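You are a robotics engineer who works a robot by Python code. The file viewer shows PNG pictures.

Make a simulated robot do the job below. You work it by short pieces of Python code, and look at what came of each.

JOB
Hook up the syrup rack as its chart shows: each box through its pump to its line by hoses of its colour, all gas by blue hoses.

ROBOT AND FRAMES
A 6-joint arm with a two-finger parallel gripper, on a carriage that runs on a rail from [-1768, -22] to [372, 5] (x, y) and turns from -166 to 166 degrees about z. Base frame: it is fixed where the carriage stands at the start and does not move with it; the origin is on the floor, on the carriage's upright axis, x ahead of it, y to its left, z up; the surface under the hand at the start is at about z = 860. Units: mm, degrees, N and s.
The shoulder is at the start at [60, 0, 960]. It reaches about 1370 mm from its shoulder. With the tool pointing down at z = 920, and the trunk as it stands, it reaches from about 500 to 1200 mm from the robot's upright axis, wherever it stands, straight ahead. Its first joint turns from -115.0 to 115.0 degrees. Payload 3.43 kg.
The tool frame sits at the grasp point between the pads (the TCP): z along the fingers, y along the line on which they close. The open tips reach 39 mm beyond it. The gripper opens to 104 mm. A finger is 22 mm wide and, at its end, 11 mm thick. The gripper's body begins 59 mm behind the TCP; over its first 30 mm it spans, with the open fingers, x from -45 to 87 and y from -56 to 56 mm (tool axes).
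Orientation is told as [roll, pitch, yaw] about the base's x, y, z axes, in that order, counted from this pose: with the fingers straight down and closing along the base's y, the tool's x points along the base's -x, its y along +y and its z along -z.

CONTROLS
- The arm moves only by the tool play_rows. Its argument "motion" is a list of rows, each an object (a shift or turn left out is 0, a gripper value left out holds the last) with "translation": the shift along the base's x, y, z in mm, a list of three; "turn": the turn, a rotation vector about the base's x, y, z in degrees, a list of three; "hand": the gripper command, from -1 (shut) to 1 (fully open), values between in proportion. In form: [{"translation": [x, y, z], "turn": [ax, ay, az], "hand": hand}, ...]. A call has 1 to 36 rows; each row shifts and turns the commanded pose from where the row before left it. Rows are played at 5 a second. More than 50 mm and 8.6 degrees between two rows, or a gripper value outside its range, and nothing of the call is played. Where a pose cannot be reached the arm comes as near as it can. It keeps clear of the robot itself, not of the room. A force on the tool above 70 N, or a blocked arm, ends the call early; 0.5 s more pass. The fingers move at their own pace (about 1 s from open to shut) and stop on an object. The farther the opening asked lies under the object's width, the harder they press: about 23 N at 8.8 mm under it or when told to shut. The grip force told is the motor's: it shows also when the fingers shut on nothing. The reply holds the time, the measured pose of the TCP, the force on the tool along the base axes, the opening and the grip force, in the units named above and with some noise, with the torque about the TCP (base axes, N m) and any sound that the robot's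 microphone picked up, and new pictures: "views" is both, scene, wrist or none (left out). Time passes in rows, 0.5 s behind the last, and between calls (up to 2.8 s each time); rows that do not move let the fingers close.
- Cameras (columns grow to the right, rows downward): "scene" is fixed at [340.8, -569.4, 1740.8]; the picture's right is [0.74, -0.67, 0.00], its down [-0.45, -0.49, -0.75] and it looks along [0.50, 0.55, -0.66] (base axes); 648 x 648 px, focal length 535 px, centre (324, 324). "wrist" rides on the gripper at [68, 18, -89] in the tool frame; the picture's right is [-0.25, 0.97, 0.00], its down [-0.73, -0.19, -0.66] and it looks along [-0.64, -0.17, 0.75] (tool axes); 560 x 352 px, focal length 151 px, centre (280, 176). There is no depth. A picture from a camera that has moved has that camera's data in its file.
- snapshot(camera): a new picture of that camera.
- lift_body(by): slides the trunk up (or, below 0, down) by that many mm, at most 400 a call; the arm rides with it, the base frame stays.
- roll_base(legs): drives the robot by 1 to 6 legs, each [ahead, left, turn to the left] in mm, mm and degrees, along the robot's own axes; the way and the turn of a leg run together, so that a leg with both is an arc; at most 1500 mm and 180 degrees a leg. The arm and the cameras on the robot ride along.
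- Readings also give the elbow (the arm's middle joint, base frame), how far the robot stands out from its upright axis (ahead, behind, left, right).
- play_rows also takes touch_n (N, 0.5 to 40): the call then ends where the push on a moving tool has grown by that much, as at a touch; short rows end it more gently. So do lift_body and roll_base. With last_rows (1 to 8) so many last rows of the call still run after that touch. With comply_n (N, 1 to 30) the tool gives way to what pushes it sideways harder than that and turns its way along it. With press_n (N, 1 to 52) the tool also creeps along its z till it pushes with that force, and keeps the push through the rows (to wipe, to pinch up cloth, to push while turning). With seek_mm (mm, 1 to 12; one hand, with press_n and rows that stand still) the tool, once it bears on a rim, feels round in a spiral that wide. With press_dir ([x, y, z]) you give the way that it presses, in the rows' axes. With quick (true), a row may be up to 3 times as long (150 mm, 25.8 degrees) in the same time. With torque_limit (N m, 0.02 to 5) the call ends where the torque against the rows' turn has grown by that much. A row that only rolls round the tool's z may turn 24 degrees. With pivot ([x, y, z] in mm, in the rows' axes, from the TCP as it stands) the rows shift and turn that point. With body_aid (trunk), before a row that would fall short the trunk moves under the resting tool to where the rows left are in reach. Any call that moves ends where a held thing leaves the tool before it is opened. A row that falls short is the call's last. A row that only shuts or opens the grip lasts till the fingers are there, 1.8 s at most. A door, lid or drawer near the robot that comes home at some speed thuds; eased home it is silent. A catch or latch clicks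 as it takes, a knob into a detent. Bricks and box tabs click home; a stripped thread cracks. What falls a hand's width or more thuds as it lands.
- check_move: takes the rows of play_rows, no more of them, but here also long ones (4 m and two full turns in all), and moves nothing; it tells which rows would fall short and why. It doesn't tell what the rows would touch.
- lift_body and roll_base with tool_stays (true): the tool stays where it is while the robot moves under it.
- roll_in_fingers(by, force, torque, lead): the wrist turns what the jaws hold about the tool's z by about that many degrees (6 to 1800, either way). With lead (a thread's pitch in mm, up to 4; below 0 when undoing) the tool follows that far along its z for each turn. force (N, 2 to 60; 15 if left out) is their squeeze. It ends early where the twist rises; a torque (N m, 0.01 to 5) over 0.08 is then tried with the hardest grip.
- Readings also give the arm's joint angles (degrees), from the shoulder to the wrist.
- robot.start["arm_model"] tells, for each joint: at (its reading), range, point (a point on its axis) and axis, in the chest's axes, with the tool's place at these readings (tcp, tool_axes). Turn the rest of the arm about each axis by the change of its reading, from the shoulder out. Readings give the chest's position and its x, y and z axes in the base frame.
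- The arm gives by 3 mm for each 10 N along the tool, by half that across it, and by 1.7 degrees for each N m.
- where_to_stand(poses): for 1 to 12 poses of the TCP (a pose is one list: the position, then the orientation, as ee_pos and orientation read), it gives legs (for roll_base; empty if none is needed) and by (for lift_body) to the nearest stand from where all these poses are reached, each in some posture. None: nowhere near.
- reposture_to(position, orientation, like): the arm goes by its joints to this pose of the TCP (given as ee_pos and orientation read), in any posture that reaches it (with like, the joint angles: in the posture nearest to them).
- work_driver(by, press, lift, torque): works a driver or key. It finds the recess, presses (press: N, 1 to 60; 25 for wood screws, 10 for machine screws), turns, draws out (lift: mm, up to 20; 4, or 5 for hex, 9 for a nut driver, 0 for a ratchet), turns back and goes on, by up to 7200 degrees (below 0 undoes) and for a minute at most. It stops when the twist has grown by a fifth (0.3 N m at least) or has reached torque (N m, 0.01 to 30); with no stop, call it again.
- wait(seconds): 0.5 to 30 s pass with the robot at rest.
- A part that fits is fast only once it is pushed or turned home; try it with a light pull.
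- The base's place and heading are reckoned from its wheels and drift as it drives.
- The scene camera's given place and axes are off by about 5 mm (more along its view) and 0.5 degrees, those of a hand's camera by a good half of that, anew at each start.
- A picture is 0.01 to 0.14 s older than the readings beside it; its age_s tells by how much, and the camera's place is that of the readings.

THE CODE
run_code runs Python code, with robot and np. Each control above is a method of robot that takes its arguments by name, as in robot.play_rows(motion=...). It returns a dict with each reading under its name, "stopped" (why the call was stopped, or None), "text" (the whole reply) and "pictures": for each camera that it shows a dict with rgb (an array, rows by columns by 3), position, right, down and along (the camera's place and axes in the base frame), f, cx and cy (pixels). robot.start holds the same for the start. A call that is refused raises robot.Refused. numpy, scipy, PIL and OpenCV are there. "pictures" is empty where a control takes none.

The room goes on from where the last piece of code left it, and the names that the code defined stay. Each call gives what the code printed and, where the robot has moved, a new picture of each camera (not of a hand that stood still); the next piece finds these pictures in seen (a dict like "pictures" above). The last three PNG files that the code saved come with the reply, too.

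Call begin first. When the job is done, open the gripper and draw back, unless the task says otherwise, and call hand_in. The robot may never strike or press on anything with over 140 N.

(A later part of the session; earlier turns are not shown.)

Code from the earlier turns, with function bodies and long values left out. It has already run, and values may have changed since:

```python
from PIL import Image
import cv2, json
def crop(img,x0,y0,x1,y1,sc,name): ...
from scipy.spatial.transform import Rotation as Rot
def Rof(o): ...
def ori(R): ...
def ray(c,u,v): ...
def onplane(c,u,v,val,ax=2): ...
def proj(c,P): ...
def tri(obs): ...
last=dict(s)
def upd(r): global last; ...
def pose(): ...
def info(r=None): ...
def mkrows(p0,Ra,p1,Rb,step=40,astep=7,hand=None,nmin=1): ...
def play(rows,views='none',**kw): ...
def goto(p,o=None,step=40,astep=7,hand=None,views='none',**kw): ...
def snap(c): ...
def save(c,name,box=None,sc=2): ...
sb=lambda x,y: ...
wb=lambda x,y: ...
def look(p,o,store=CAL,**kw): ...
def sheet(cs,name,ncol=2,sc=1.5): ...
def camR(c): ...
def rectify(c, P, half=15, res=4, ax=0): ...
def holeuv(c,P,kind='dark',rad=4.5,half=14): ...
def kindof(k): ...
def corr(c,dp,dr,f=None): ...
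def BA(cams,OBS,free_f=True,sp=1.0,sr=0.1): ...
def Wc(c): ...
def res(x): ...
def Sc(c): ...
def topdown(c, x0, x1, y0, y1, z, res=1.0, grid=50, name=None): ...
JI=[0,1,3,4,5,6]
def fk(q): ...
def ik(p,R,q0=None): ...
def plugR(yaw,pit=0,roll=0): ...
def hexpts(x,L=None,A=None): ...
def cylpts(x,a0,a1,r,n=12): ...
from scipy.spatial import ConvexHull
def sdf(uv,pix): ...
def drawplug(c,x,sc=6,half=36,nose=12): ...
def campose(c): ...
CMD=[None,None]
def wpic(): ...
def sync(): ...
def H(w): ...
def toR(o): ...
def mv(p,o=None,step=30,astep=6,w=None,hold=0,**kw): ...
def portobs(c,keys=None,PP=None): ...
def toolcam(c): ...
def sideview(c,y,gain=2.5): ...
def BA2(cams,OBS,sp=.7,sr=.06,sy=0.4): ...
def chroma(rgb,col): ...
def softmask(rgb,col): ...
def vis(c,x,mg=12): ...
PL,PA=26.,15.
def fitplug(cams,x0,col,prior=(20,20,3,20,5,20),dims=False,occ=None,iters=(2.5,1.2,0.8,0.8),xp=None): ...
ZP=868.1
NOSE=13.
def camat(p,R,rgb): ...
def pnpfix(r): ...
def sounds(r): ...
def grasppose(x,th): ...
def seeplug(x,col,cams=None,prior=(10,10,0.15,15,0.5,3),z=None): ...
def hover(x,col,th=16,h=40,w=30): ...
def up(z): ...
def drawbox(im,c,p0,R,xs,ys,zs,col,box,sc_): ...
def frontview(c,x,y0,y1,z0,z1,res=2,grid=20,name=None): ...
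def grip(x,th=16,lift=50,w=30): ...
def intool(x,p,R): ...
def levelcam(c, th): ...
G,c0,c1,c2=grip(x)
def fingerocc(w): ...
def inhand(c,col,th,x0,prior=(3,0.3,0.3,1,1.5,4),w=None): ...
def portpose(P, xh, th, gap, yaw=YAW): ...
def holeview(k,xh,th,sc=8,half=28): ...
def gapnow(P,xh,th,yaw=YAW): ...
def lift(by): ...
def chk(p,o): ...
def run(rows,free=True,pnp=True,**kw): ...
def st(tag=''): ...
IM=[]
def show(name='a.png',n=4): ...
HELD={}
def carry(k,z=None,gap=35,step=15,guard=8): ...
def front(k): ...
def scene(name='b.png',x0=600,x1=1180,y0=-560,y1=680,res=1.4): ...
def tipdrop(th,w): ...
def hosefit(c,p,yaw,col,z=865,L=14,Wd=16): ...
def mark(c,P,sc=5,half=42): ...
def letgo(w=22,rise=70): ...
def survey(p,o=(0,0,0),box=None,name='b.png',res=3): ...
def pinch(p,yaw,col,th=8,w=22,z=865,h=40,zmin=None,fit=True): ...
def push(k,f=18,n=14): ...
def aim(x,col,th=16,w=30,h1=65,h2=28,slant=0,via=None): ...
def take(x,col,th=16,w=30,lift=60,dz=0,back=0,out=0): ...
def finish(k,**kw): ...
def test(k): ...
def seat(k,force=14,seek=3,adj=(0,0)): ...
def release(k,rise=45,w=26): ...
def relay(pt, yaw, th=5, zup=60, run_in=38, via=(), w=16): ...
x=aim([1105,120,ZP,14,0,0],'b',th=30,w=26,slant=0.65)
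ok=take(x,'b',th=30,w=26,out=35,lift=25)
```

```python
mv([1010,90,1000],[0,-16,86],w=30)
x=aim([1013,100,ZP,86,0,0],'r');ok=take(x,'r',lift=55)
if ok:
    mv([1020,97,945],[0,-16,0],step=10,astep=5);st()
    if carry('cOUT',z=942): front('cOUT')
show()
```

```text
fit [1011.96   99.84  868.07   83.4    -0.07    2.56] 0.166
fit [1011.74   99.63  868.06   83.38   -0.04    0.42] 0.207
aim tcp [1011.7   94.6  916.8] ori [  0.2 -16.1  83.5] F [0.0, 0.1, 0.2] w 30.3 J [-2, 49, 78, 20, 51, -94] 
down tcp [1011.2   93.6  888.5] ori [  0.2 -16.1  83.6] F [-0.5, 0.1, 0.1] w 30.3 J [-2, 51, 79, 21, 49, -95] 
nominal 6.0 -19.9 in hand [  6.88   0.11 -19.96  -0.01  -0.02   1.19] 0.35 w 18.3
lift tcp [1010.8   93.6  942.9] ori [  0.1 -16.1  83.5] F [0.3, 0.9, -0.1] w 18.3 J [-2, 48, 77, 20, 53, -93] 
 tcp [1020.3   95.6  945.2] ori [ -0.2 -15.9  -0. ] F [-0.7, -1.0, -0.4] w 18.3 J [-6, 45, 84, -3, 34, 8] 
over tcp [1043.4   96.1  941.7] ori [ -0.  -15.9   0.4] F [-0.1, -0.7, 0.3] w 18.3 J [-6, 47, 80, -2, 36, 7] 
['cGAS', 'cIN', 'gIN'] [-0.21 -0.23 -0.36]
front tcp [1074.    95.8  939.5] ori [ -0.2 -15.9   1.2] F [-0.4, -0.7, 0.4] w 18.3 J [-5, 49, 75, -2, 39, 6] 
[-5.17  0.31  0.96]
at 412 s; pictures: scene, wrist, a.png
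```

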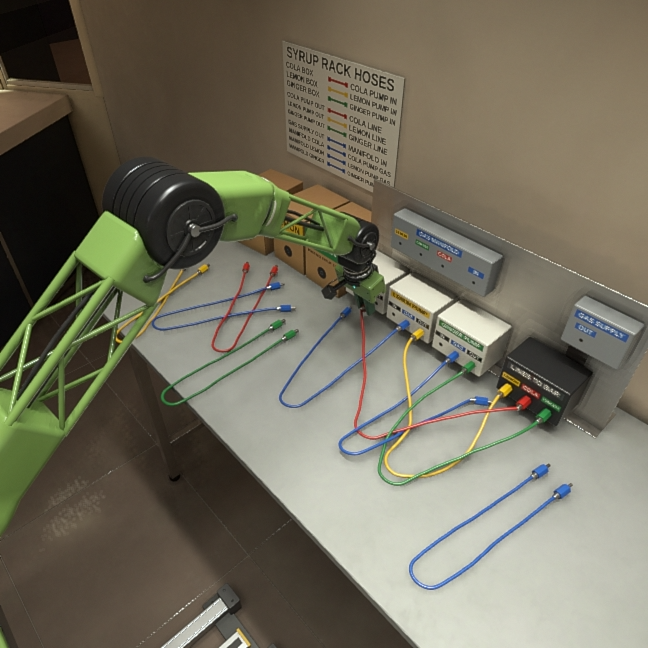

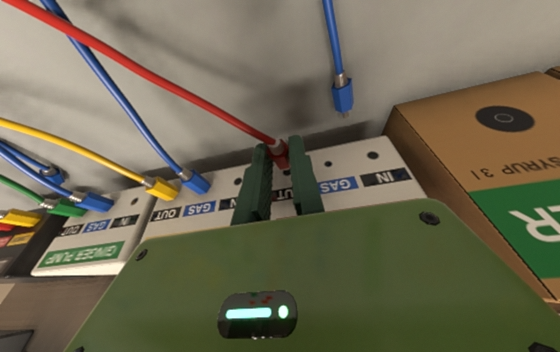

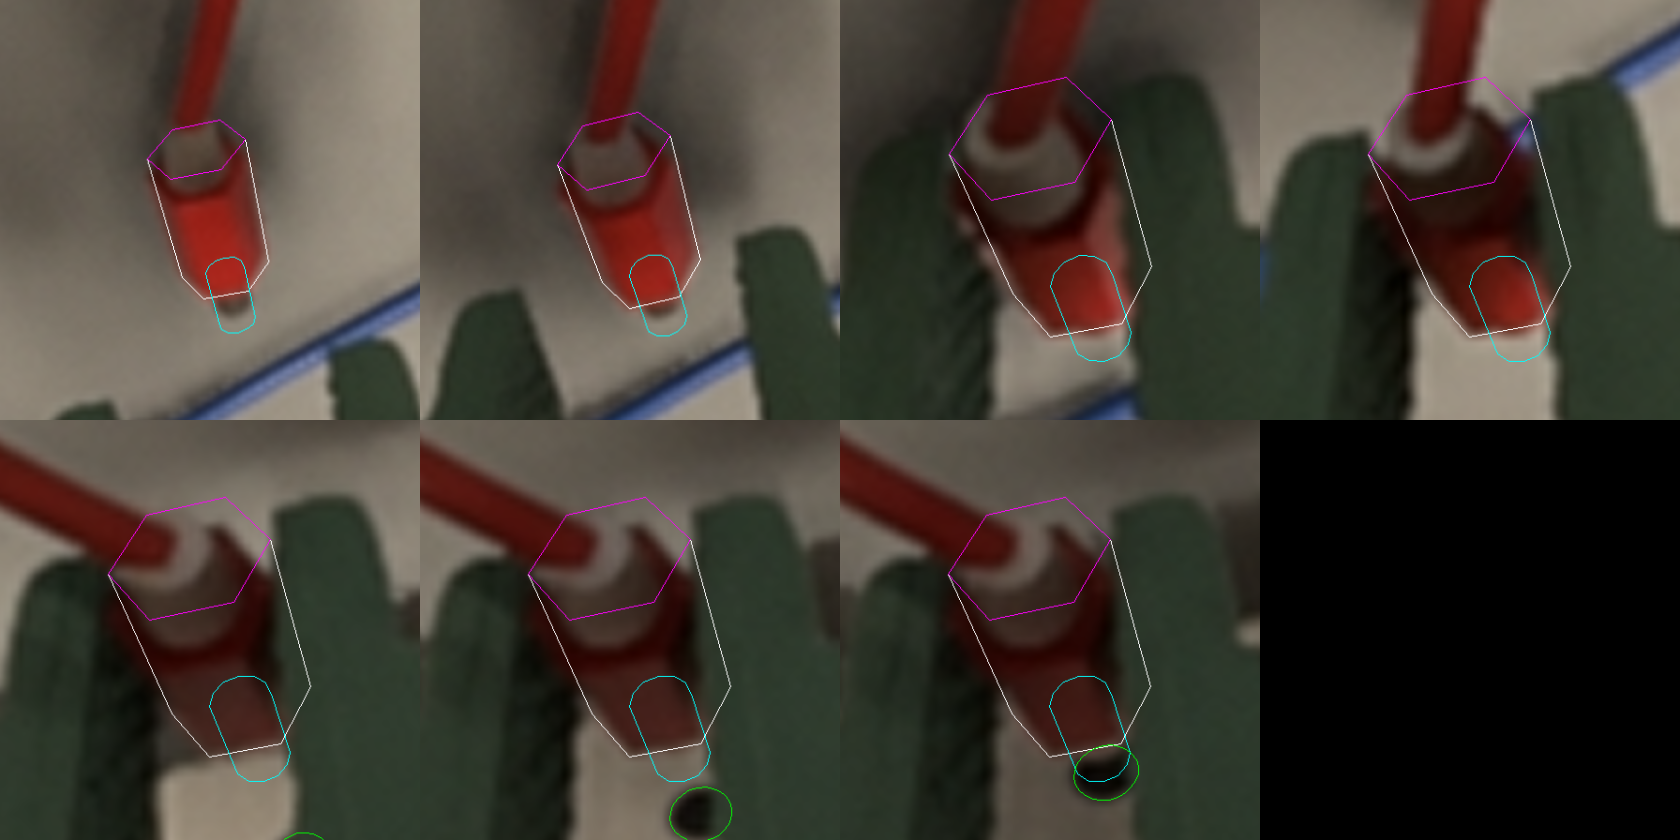

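```python
mv(CMD[0]+[-20,0,0],step=8,hold=1)
def drawplug2(c,x,sc=12,half=20,FL=11,nr=4):
    uv=proj(c,hexpts(x[:6]));cx,cy=np.array([281,155])
    Mx=np.array([[sc,0,-(cx-half)*sc+sc/2-.5],[0,sc,-(cy-half)*sc+sc/2-.5]],float)
    im=cv2.warpAffine(c['rgb'],Mx,(2*half*sc,2*half*sc),flags=cv2.INTER_CUBIC)
    im=(255*(im/255.)**0.6).astype(np.uint8)
    f=lambda p:np.round((np.asarray(p)-[cx-half,cy-half])*sc).astype(np.int32)
    cv2.polylines(im,[f(uv[ConvexHull(uv).vertices])],True,(255,255,255),1)
    cv2.polylines(im,[f(uv[:6])],True,(255,0,255),1)
    u2=proj(c,cylpts(x[:6],PL/2,PL/2+NOSE,nr));cv2.polylines(im,[f(u2[ConvexHull(u2).vertices])],True,(0,255,255),1)
    u3=proj(c,cylpts(x[:6],-PL/2-FL,-PL/2,4.8,24));cv2.polylines(im,[f(u3[:24])],True,(0,255,0),1)
    return im
def pitched(xf,zf,phi): # front-face centre and pitch -> pose
    d=plugR(0,phi)[:,0];return np.r_[np.array([xf,0,zf])-d*PL/2,0,phi,0]
ref=levelcam(c2,16)
ims=[drawplug2(ref,np.array([9.0,0,-18.8,0,0,0]),FL=10)]
lc=levelcam(HELD['c1'],16);lc2=levelcam(last['c'],16)
for ph,xf in((-10,19.0),(-13,18.5),(-16,18.0)): ims.append(drawplug2(lc,pitched(xf,-19.7,ph),FL=10))
ims2=[drawplug2(levelcam(c1,16),np.array([9.0,0,-18.8,0,0,0]),FL=10)]
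for ph,xf in((-10,19.0),(-13,18.5),(-16,18.0)): ims2.append(drawplug2(lc2,pitched(xf,-19.7,ph),FL=10))
Image.fromarray(np.vstack([np.hstack(ims),np.hstack(ims2)])).save('a.png')
```

```text
at 413 s; pictures: scene, wrist, a.png
```

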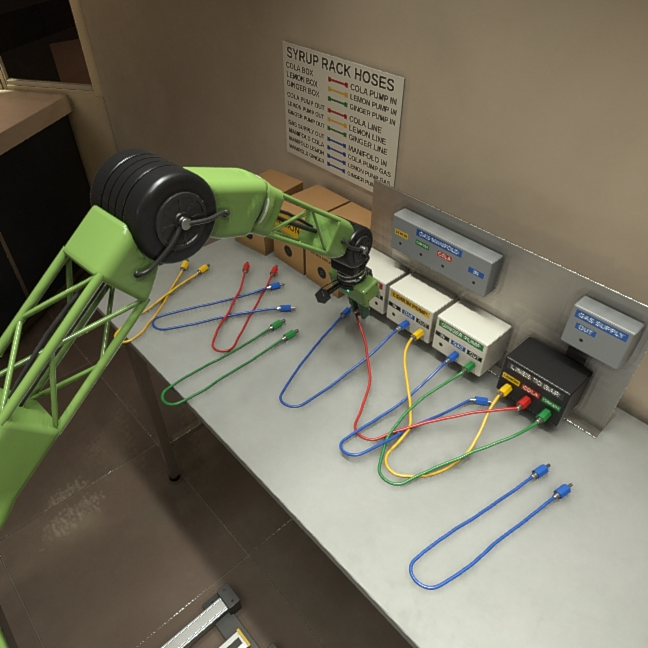

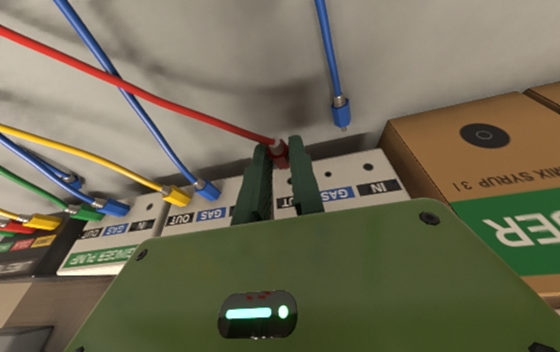

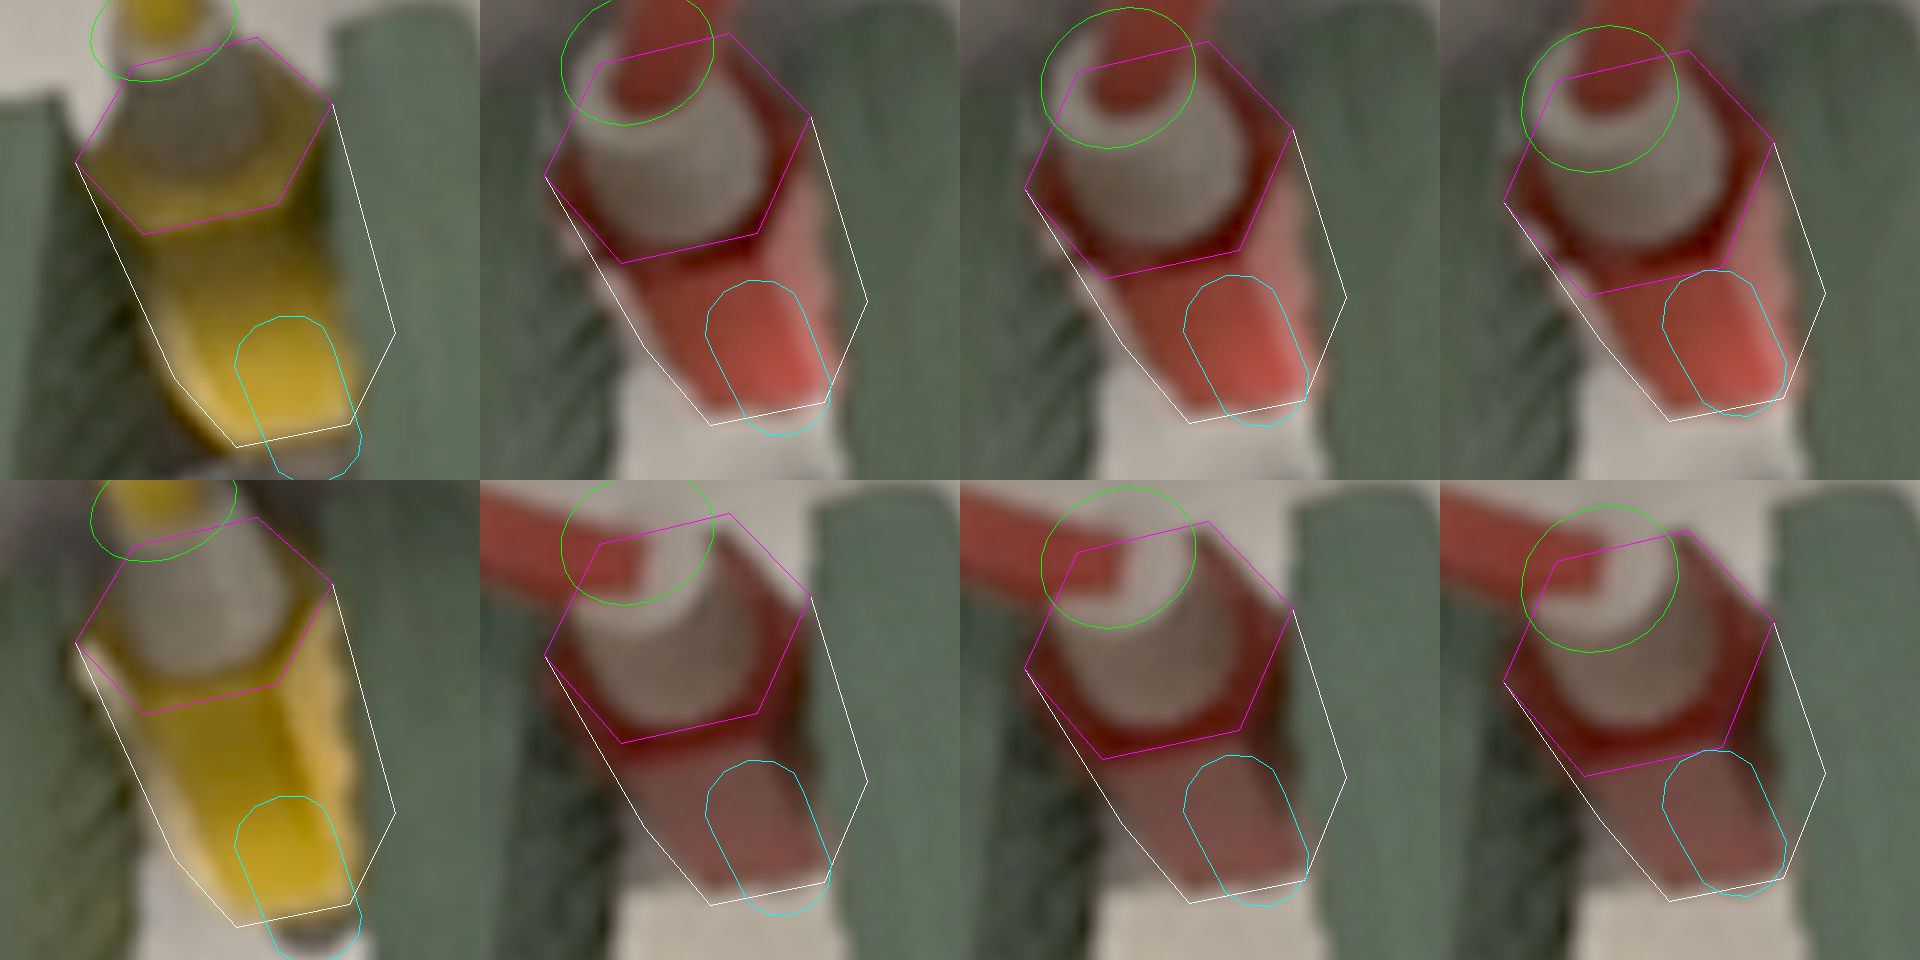

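```python
HELD['xh']=pitched(18.1,-19.7,-15)
front('cOUT')
if finish('cOUT'):
    c=survey([1010,120,1060],(0,10,0),box=(760,1135,-200,300))
show()
```

```text
['cGAS', 'cIN', 'gIN'] [-0.42 -0.28  0.13]
front tcp [1072.2   96.5  933.4] ori [ -0.  -30.8   0.5] F [-0.4, -0.1, 0.3] w 18.3 J [-6, 47, 85, -9, 16, 14] 
[-4.24  0.73  0.47]
    ['heard: snap']
STOPPED stopped in row 5: it sank and bears again, or is held from two sides; the commanded pose is now the measured one
seat cOUT [11.74  0.92  0.49] snap True ['mean force: [-5.33, -1.11, -0.57]', 'the tool went since the first touch: [11.3, -0.4, 0.6]']
 tcp [1088.6   96.9  934.5] ori [ -0.5 -29.1   0.9] F [1.1, -0.1, 0.7] w 18.3 J [-6, 48, 81, -8, 21, 11] STOP
pull held True [11.77  0.9   0.44] push True [11.74  0.88  0.1 ]
clear tcp [1081.4   95.6  978.4] ori [  0.1 -15.9   0.8] F [-0.9, 0.1, -0.8] w 26.0 J [-5, 48, 72, -1, 43, 6]
at 427 s; pictures: scene, wrist, b.png, a.png
```

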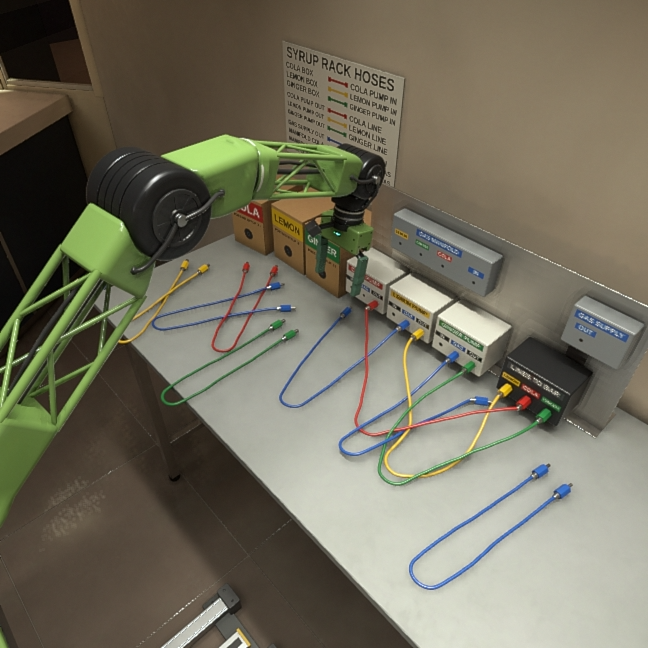

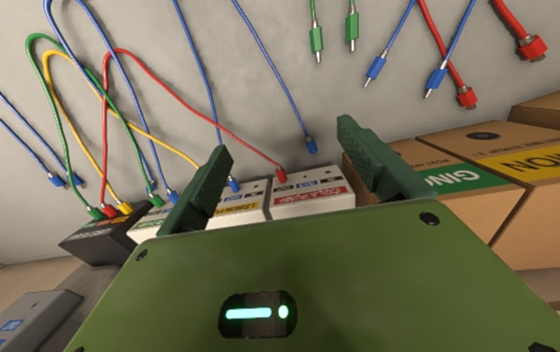

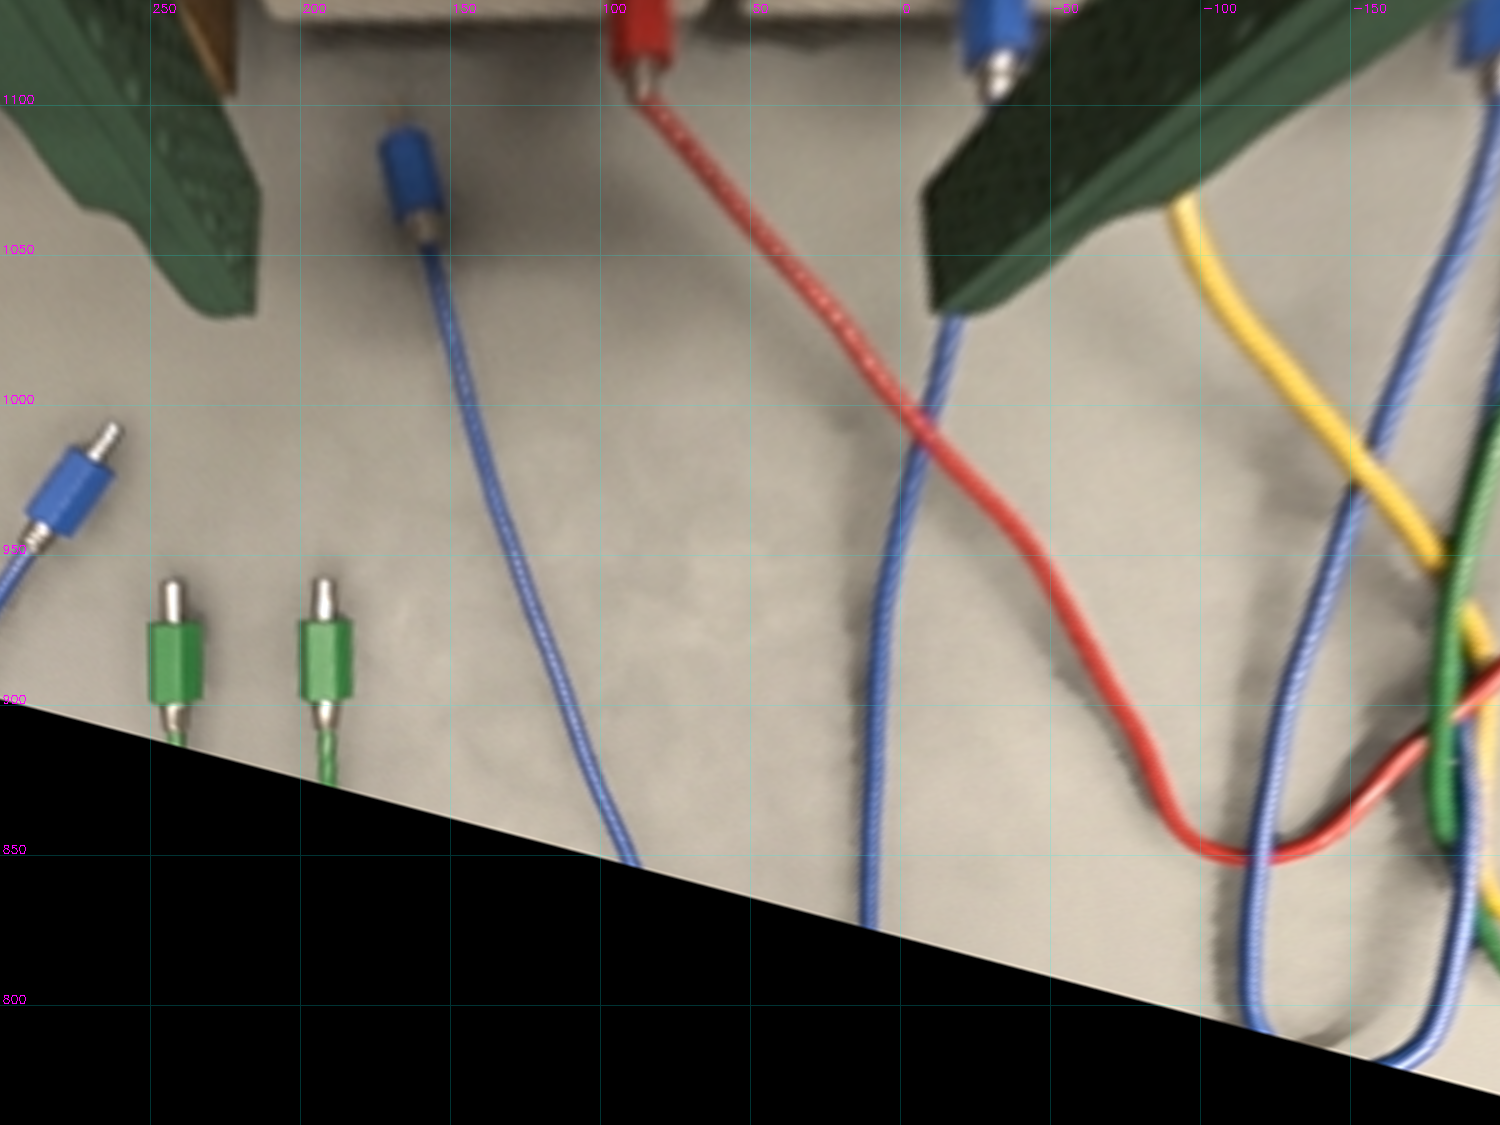

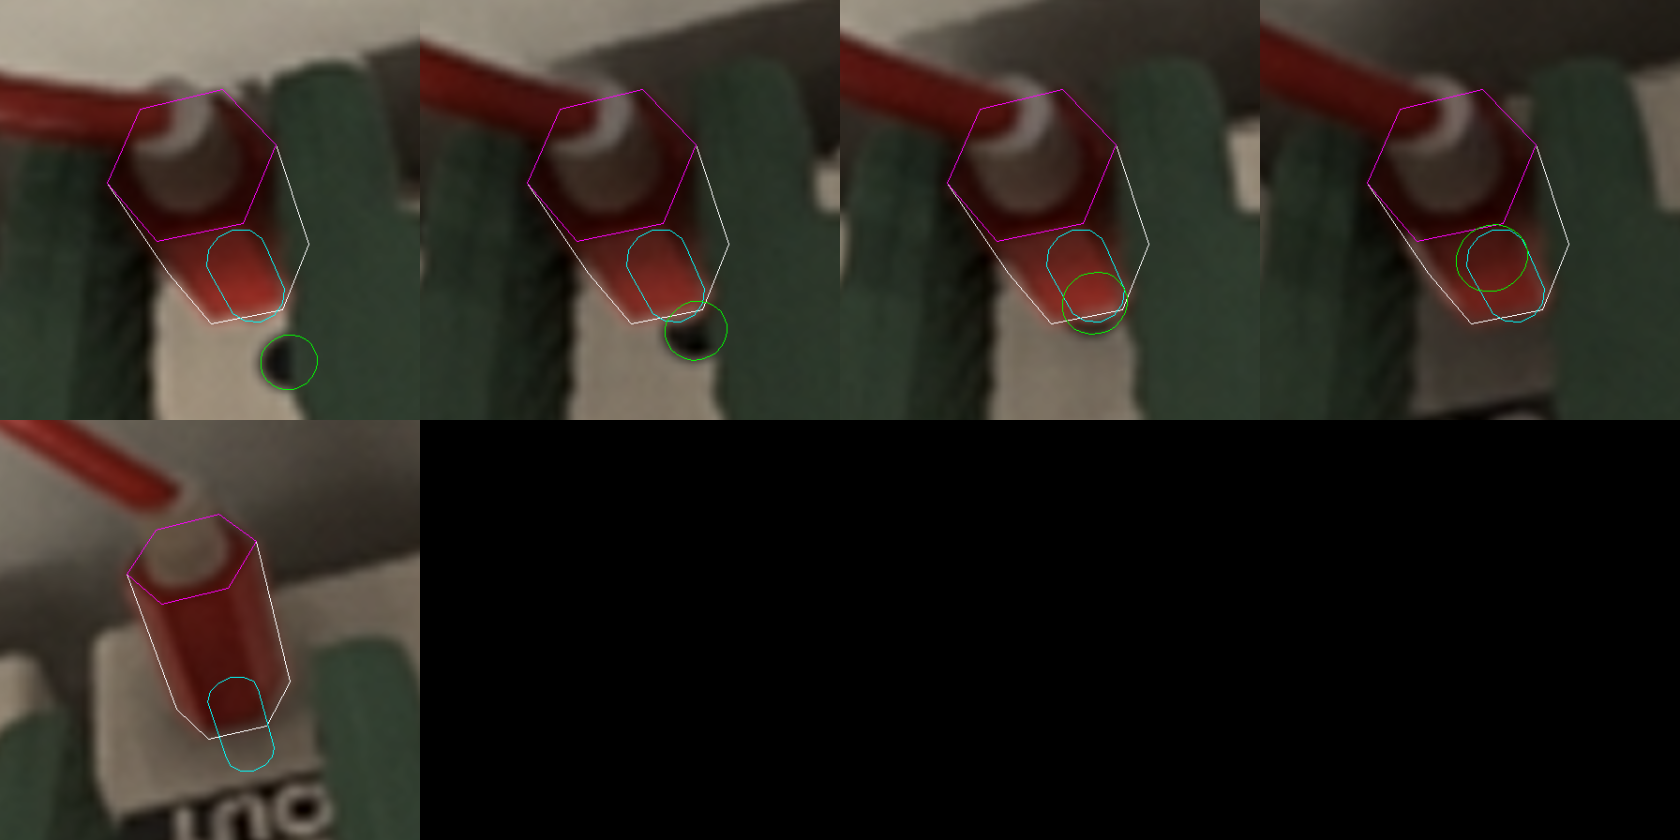

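```python
def pathchk(wps):
    rows=[];p0,Ra=CMD[0].copy(),CMD[1].copy();q=np.array(last['joint angles'])[JI]
    for p,o in wps:
        rr=mkrows(p0,Ra,p,toR(o),50,8);rows+=rr
        for i in range(1,len(rr)+1):
            pp=p0+(np.array(p)-p0)*i/len(rr);RR=Rot.from_rotvec(np.array(rr[0]['turn'])*i,degrees=True).as_matrix()@Ra
            q,e=ik(pp,RR,q)
        print(p,o,q.round(),round(e,1));p0,Ra=np.array(p,float),toR(o)
    print(robot.check_move(motion=rows[:36])['text'][:200],len(rows))
x=aim([1078,164,ZP,12,0,0],'b',th=20,w=28,slant=0.3);ok=take(x,'b',th=20,w=28,out=15,lift=60)
WP=[([1000,60,1095],[0,-20,-10]),([900,-100,1110],[0,-20,-55]),([745,-225,1010],[0,-20,-100]),([695,-245,900],[0,-20,-110])]
pathchk(WP);show()
```

```text
fit [1074.89  162.42  868.08   15.76   -0.06    4.39] 0.136
fit [1074.23  162.22  868.04   16.01   -0.05    0.65] 0.285
aim tcp [1060.5  159.4  915.1] ori [  0.2 -19.7  15.8] F [0.8, -0.2, 0.3] w 27.8 J [-8, 49, 79, 5, 31, -11] 
down tcp [1067.   159.5  889. ] ori [  0.2 -20.1  15.7] F [0.9, 0.7, 0.1] w 27.8 J [-8, 51, 79, 5, 29, -11] 
nominal 7.6 -20.1 in hand [  6.85   0.16 -20.16   0.03  -0.06   1.62] 0.28 w 18.5
lift tcp [1052.7  158.8  949.9] ori [ -0.  -20.1  15.8] F [0.8, -0.2, -0.9] w 18.5 J [-8, 47, 80, 4, 32, -10] 
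[1000, 60, 1095] [0, -20, -10] [-5. 37. 83. -8. 41. 20.] 0.0
[900, -100, 1110] [0, -20, -55] [  3.  31.  93. -22.  46.  66.] 0.0
[745, -225, 1010] [0, -20, -100] [ 12.  30. 110. -30.  43. 110.] 0.0
[695, -245, 900] [0, -20, -110] [ 15.  35. 118. -38.  34. 128.] 0.0
every row is in reach 19
at 438 s; pictures: scene, wrist, a.png
```

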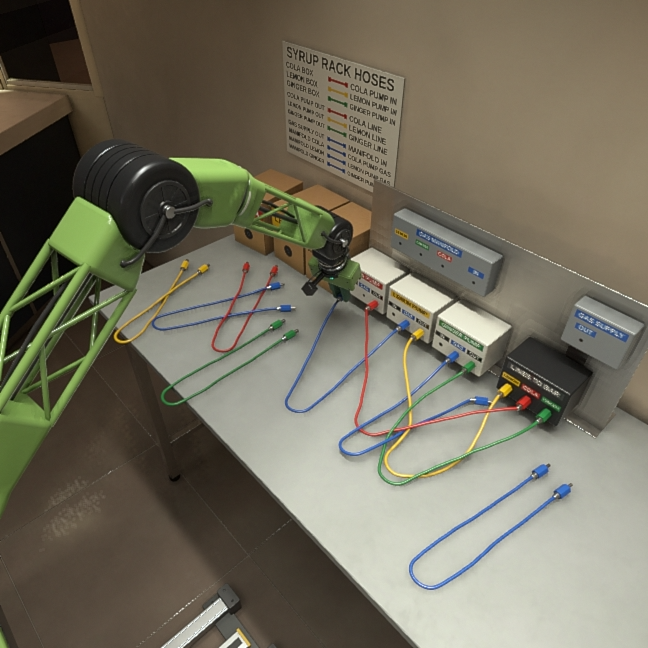

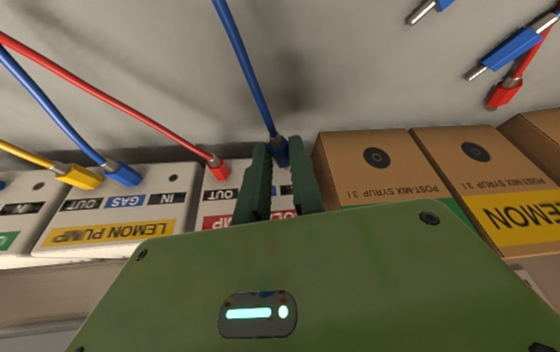

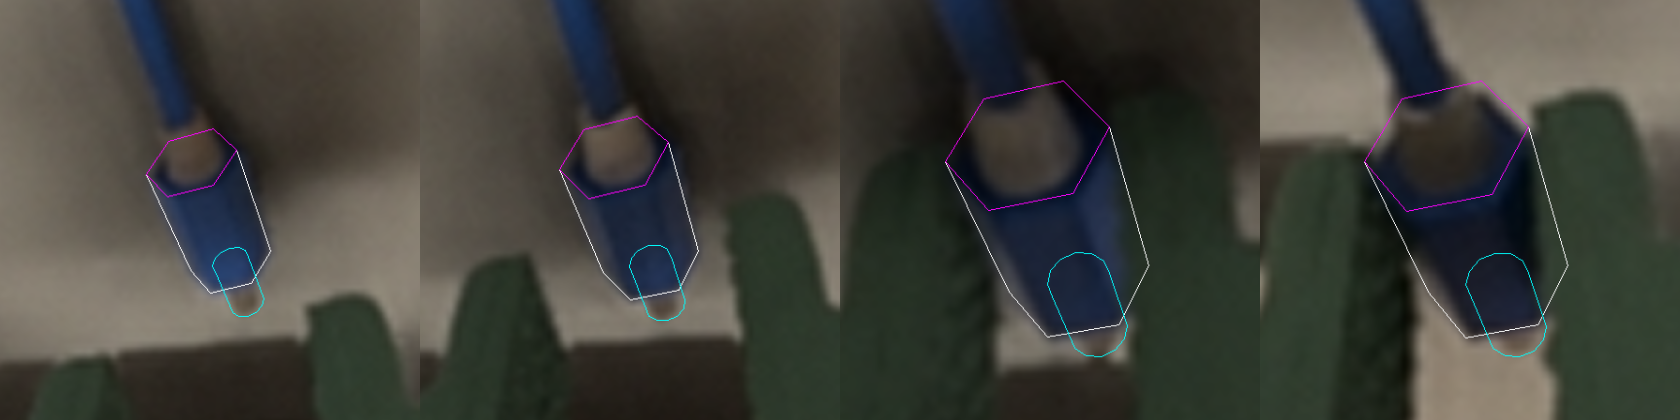

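```python
def follow(WP,guard=4,step=14,pics=True):
    for p,o in WP:
        p0,Ra=CMD[0].copy(),CMD[1].copy();Rb=toR(o);n=int(max(1,np.ceil(np.linalg.norm(np.array(p)-p0)/60)))
        rv=Rot.from_matrix(Rb@Ra.T).as_rotvec()
        for i in range(1,n+1):
            r=mv(p0+(np.array(p)-p0)*i/n,Rot.from_rotvec(rv*i/n).as_matrix()@Ra,step=step,astep=5)
            if r['stopped'] or np.linalg.norm(r['wrist_force'])>guard: st('PULL');return False
        st('wp')
        if pics: IM.append(cv2.resize(snap('scene')['rgb'][180:600,130:550],(420,420)))
    return True
ok=follow(WP);show()
```

```text
wp tcp [1000.6   61.2 1095.6] ori [ -0.1 -19.9  -9.6] F [0.4, -0.1, -0.6] w 18.5 J [-4, 36, 83, -7, 41, 19] 
wp tcp [ 899.9  -99.4 1109.8] ori [ -0.1 -20.1 -54.8] F [0.1, 0.2, -0.1] w 18.5 J [2, 30, 93, -22, 45, 66] 
wp tcp [ 745.7 -224.  1010.5] ori [  -0.   -20.1 -100.1] F [0.5, -0.2, -1.0] w 18.5 J [12, 29, 110, -29, 43, 110] 
wp tcp [ 695.  -244.6  900. ] ori [  -0.   -20.1 -109.8] F [0.4, -0.4, -0.9] w 18.5 J [14, 35, 118, -37, 33, 128]
at 456 s; pictures: scene, wrist, a.png
```

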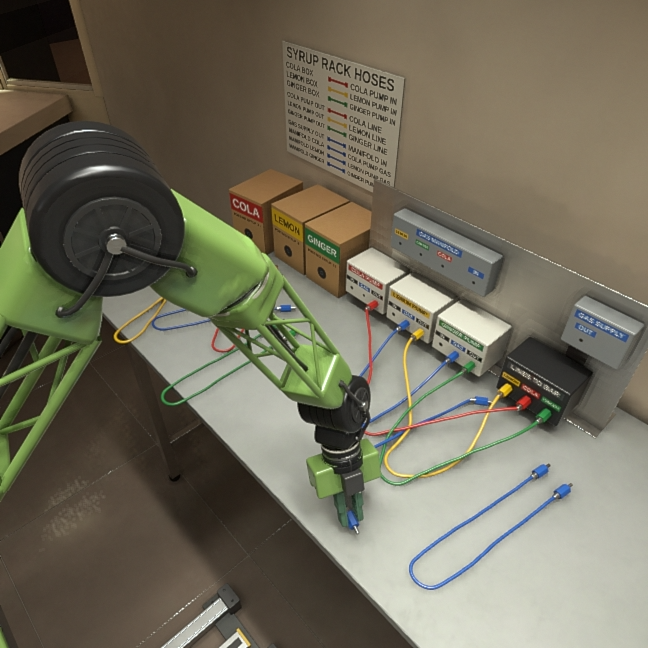

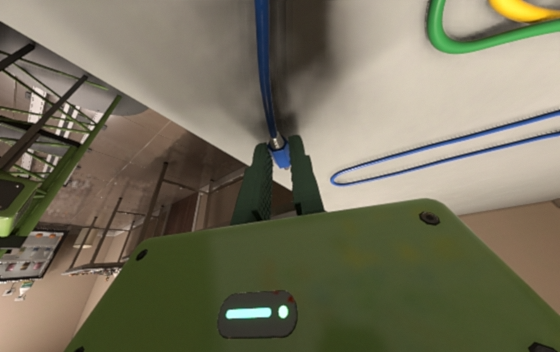

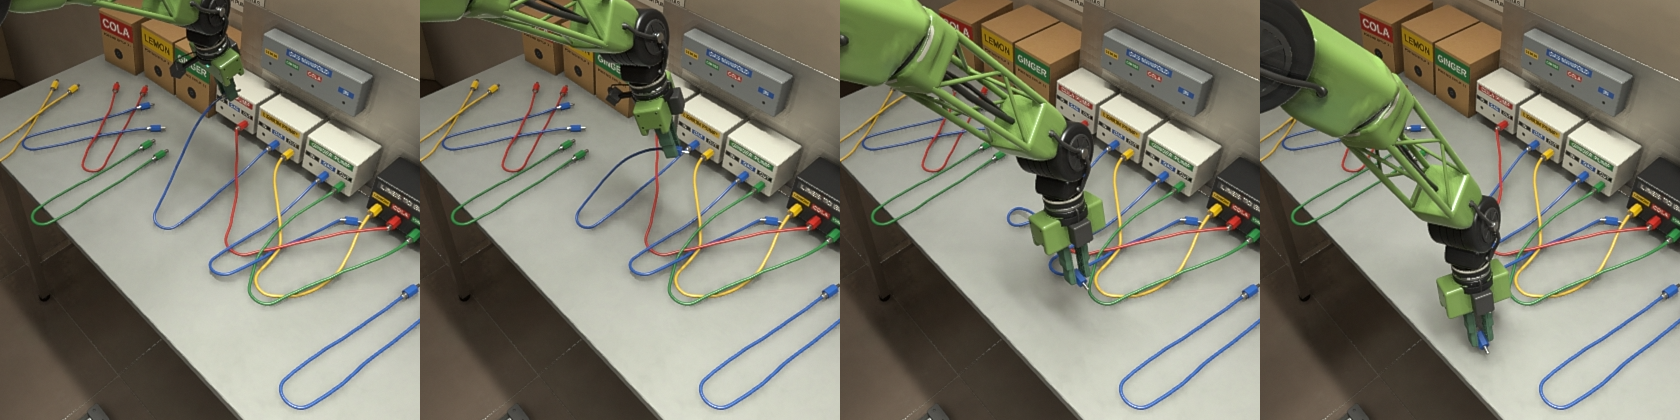

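```python
def setdown(w=27,rise=70):
    z=ZP-HELD['xh'][2]
    r=mv([CMD[0][0],CMD[0][1],z-3],step=1.5,touch_n=3);st('set')
    mv(CMD[0]+[0,0,2],w=w,hold=2,free=False)
    mv(CMD[0]+[0,0,rise],step=12,hold=1)
setdown()
IM.append(mark(last['c'],np.array([693,-252,868.])))
mv([800,-120,1060],[0,0,-40])
c=mv([850,-60,1060],[0,25,0],w=104,hold=1)['c'];st();topdown(c,600,1000,-400,250,865,2.5,50,'b.png');show()
```

```text
set tcp [ 694.7 -244.8  888.3] ori [   0.1  -20.2 -109.8] F [0.0, 1.7, 0.2] w 18.5 J [14, 36, 118, -39, 32, 129] STOP
 tcp [ 847.2  -61.2 1058.4] ori [ 0.2 24.7  0.3] F [0.2, 0.2, 1.0] w 103.7 J [4, 38, 84, -1, 81, -3]
at 466 s; pictures: scene, wrist, b.png, a.png
```

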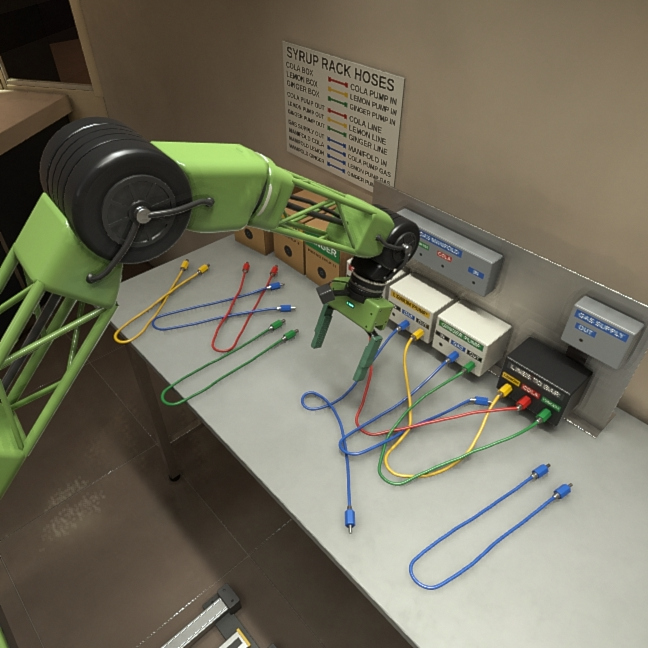

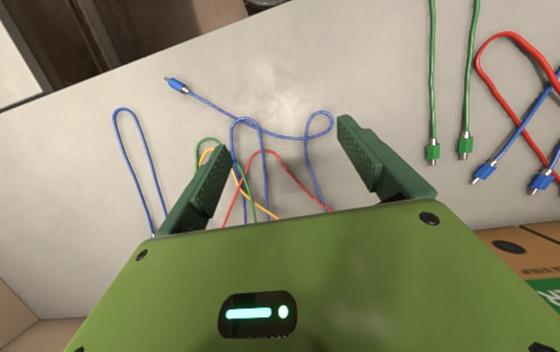

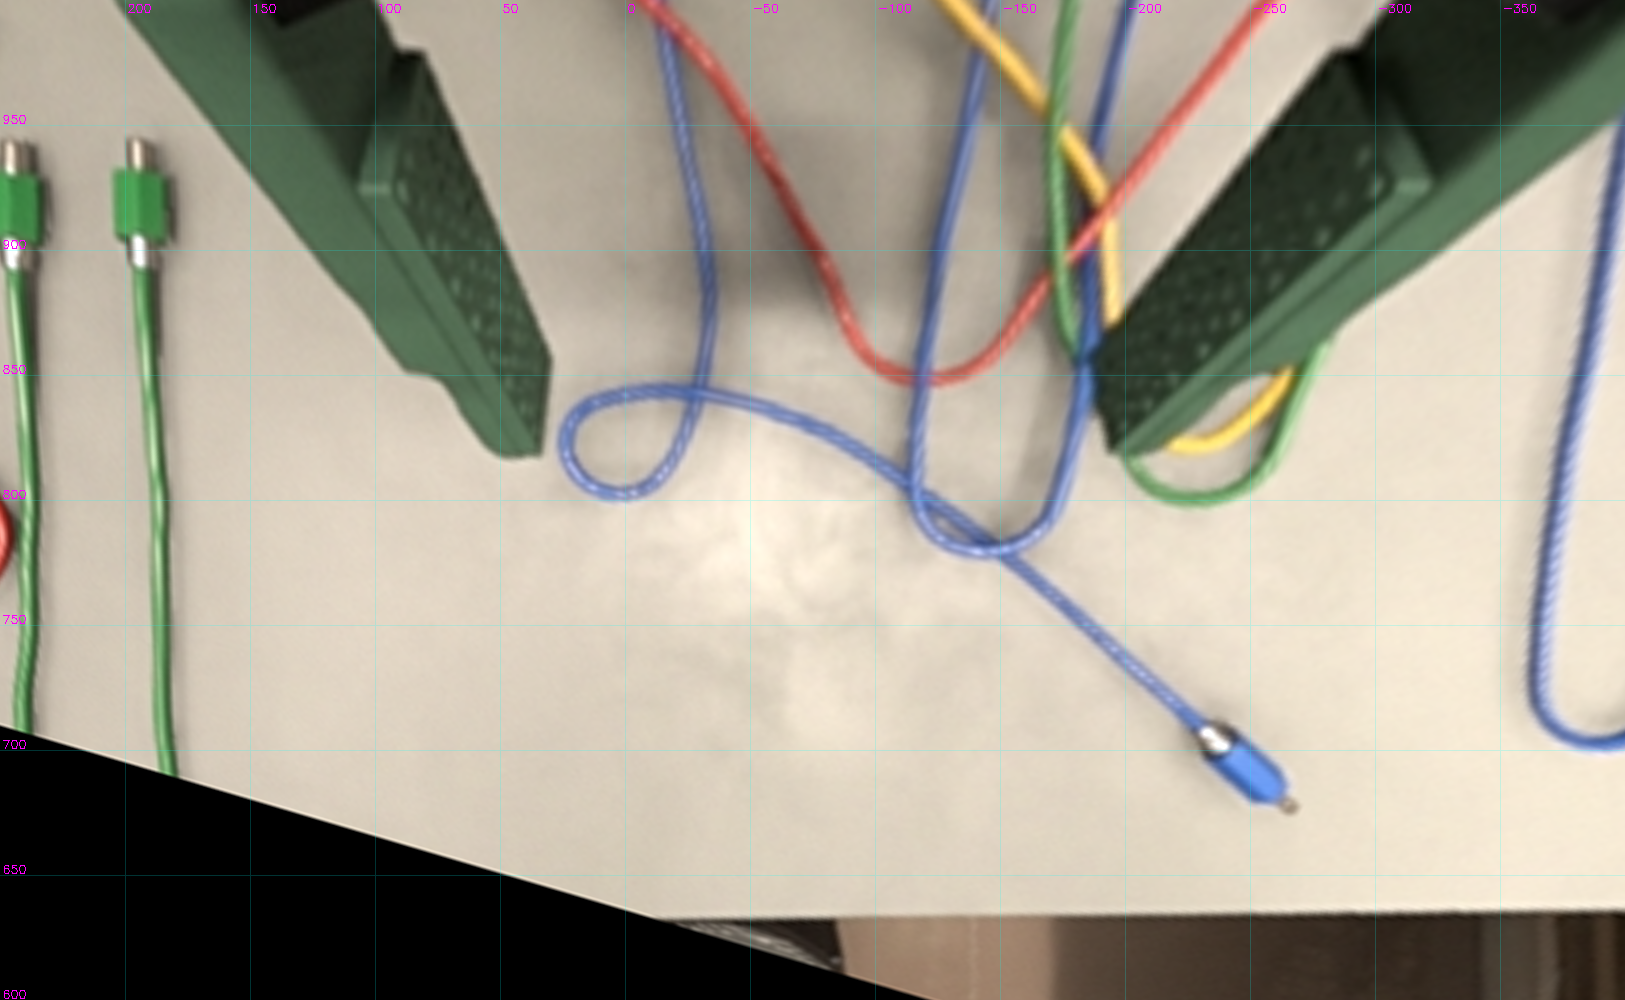

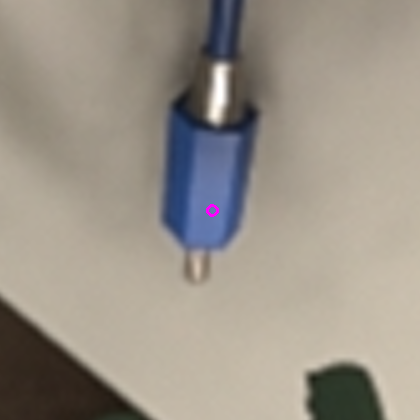

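```python
mv([905,190,1000],[0,-16,0],w=28)
x=aim([915,192,ZP,0,0,0],'g',w=28);ok=take(x,'g',w=28,lift=60);show()
```

```text
fit [913.07 190.82 868.07   0.52  -0.06   5.33] 0.158
fit [914.27 191.19 868.05   0.42  -0.04   0.61] 0.225
aim tcp [907.1 191.5 916.1] ori [  0.1 -15.6   0.3] F [-0.1, 0.4, -1.0] w 28.2 J [-13, 40, 100, -8, 24, 20] 
down tcp [907.3 191.  889.2] ori [  0.  -16.3   0.3] F [-0.2, -0.3, 0.0] w 28.2 J [-13, 42, 101, -10, 20, 22] 
nominal 6.9 -19.9 in hand [  5.64  -0.07 -19.91   0.05  -0.05  -0.68] 0.17 w 18.3
lift tcp [908.6 190.9 949. ] ori [  0.  -16.5   0.4] F [-0.4, 0.3, -0.1] w 18.3 J [-13, 38, 99, -8, 26, 20]
at 477 s; pictures: scene, wrist, a.png
```

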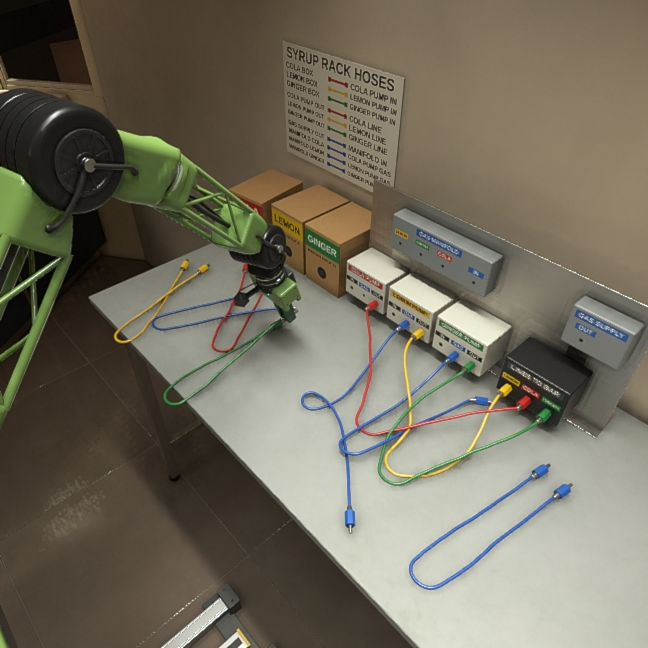

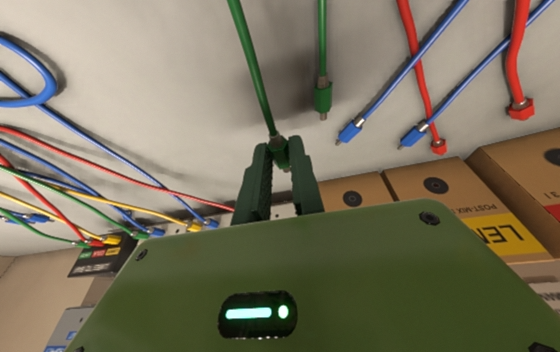

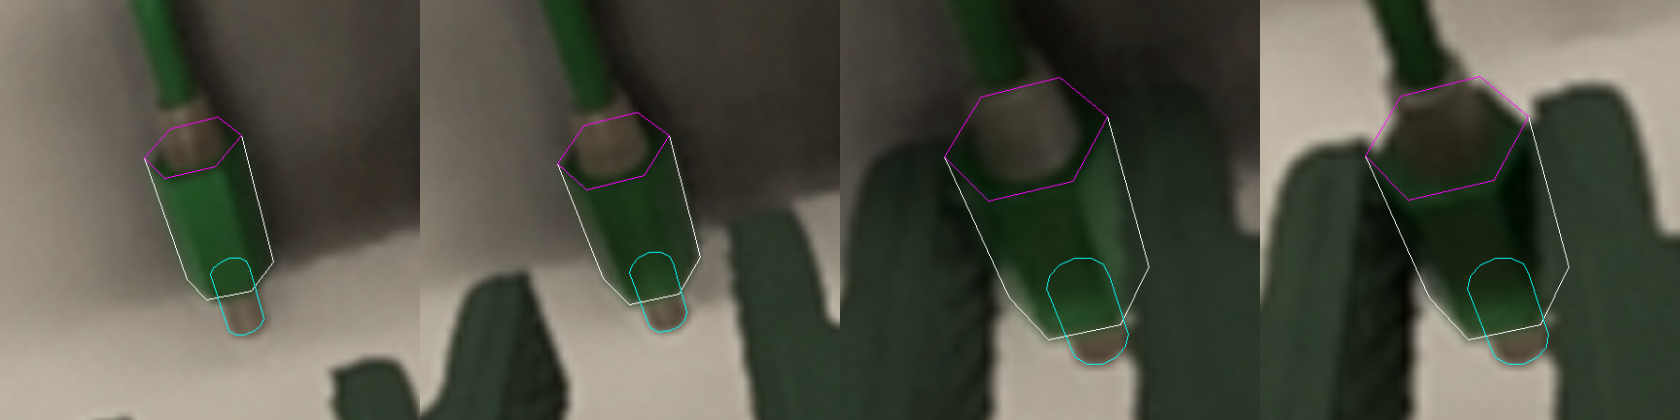

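```python
ok=follow([([1000,140,1010],[0,-16,0]),([1035,0,1010],[0,-16,0])])
if ok and carry('gIN',z=1000): front('gIN')
show()
```

```text
wp tcp [ 999.1  140.  1008.8] ori [ -0.3 -16.   -0.1] F [-0.6, 0.9, -0.2] w 18.3 J [-9, 41, 84, -4, 38, 12] 
wp tcp [1033.2   -2.1 1010.1] ori [  0.4 -15.9  -0.2] F [1.2, 0.2, 0.7] w 18.3 J [0, 43, 80, 0, 40, 0] 
over tcp [1048.4  -99.6 1000. ] ori [ -0.3 -16.    1. ] F [-1.1, -0.6, -0.5] w 18.3 J [6, 45, 77, 2, 41, -8] 
['lIN'] [ 0.13 -0.21 -0.1 ]
front tcp [1078.5 -100.6  938.3] ori [  0.2 -16.1   1. ] F [0.0, -0.1, -0.6] w 18.3 J [6, 50, 74, 3, 39, -9] 
[-4.15 -0.23  0.04]
at 490 s; pictures: scene, wrist, a.png
```

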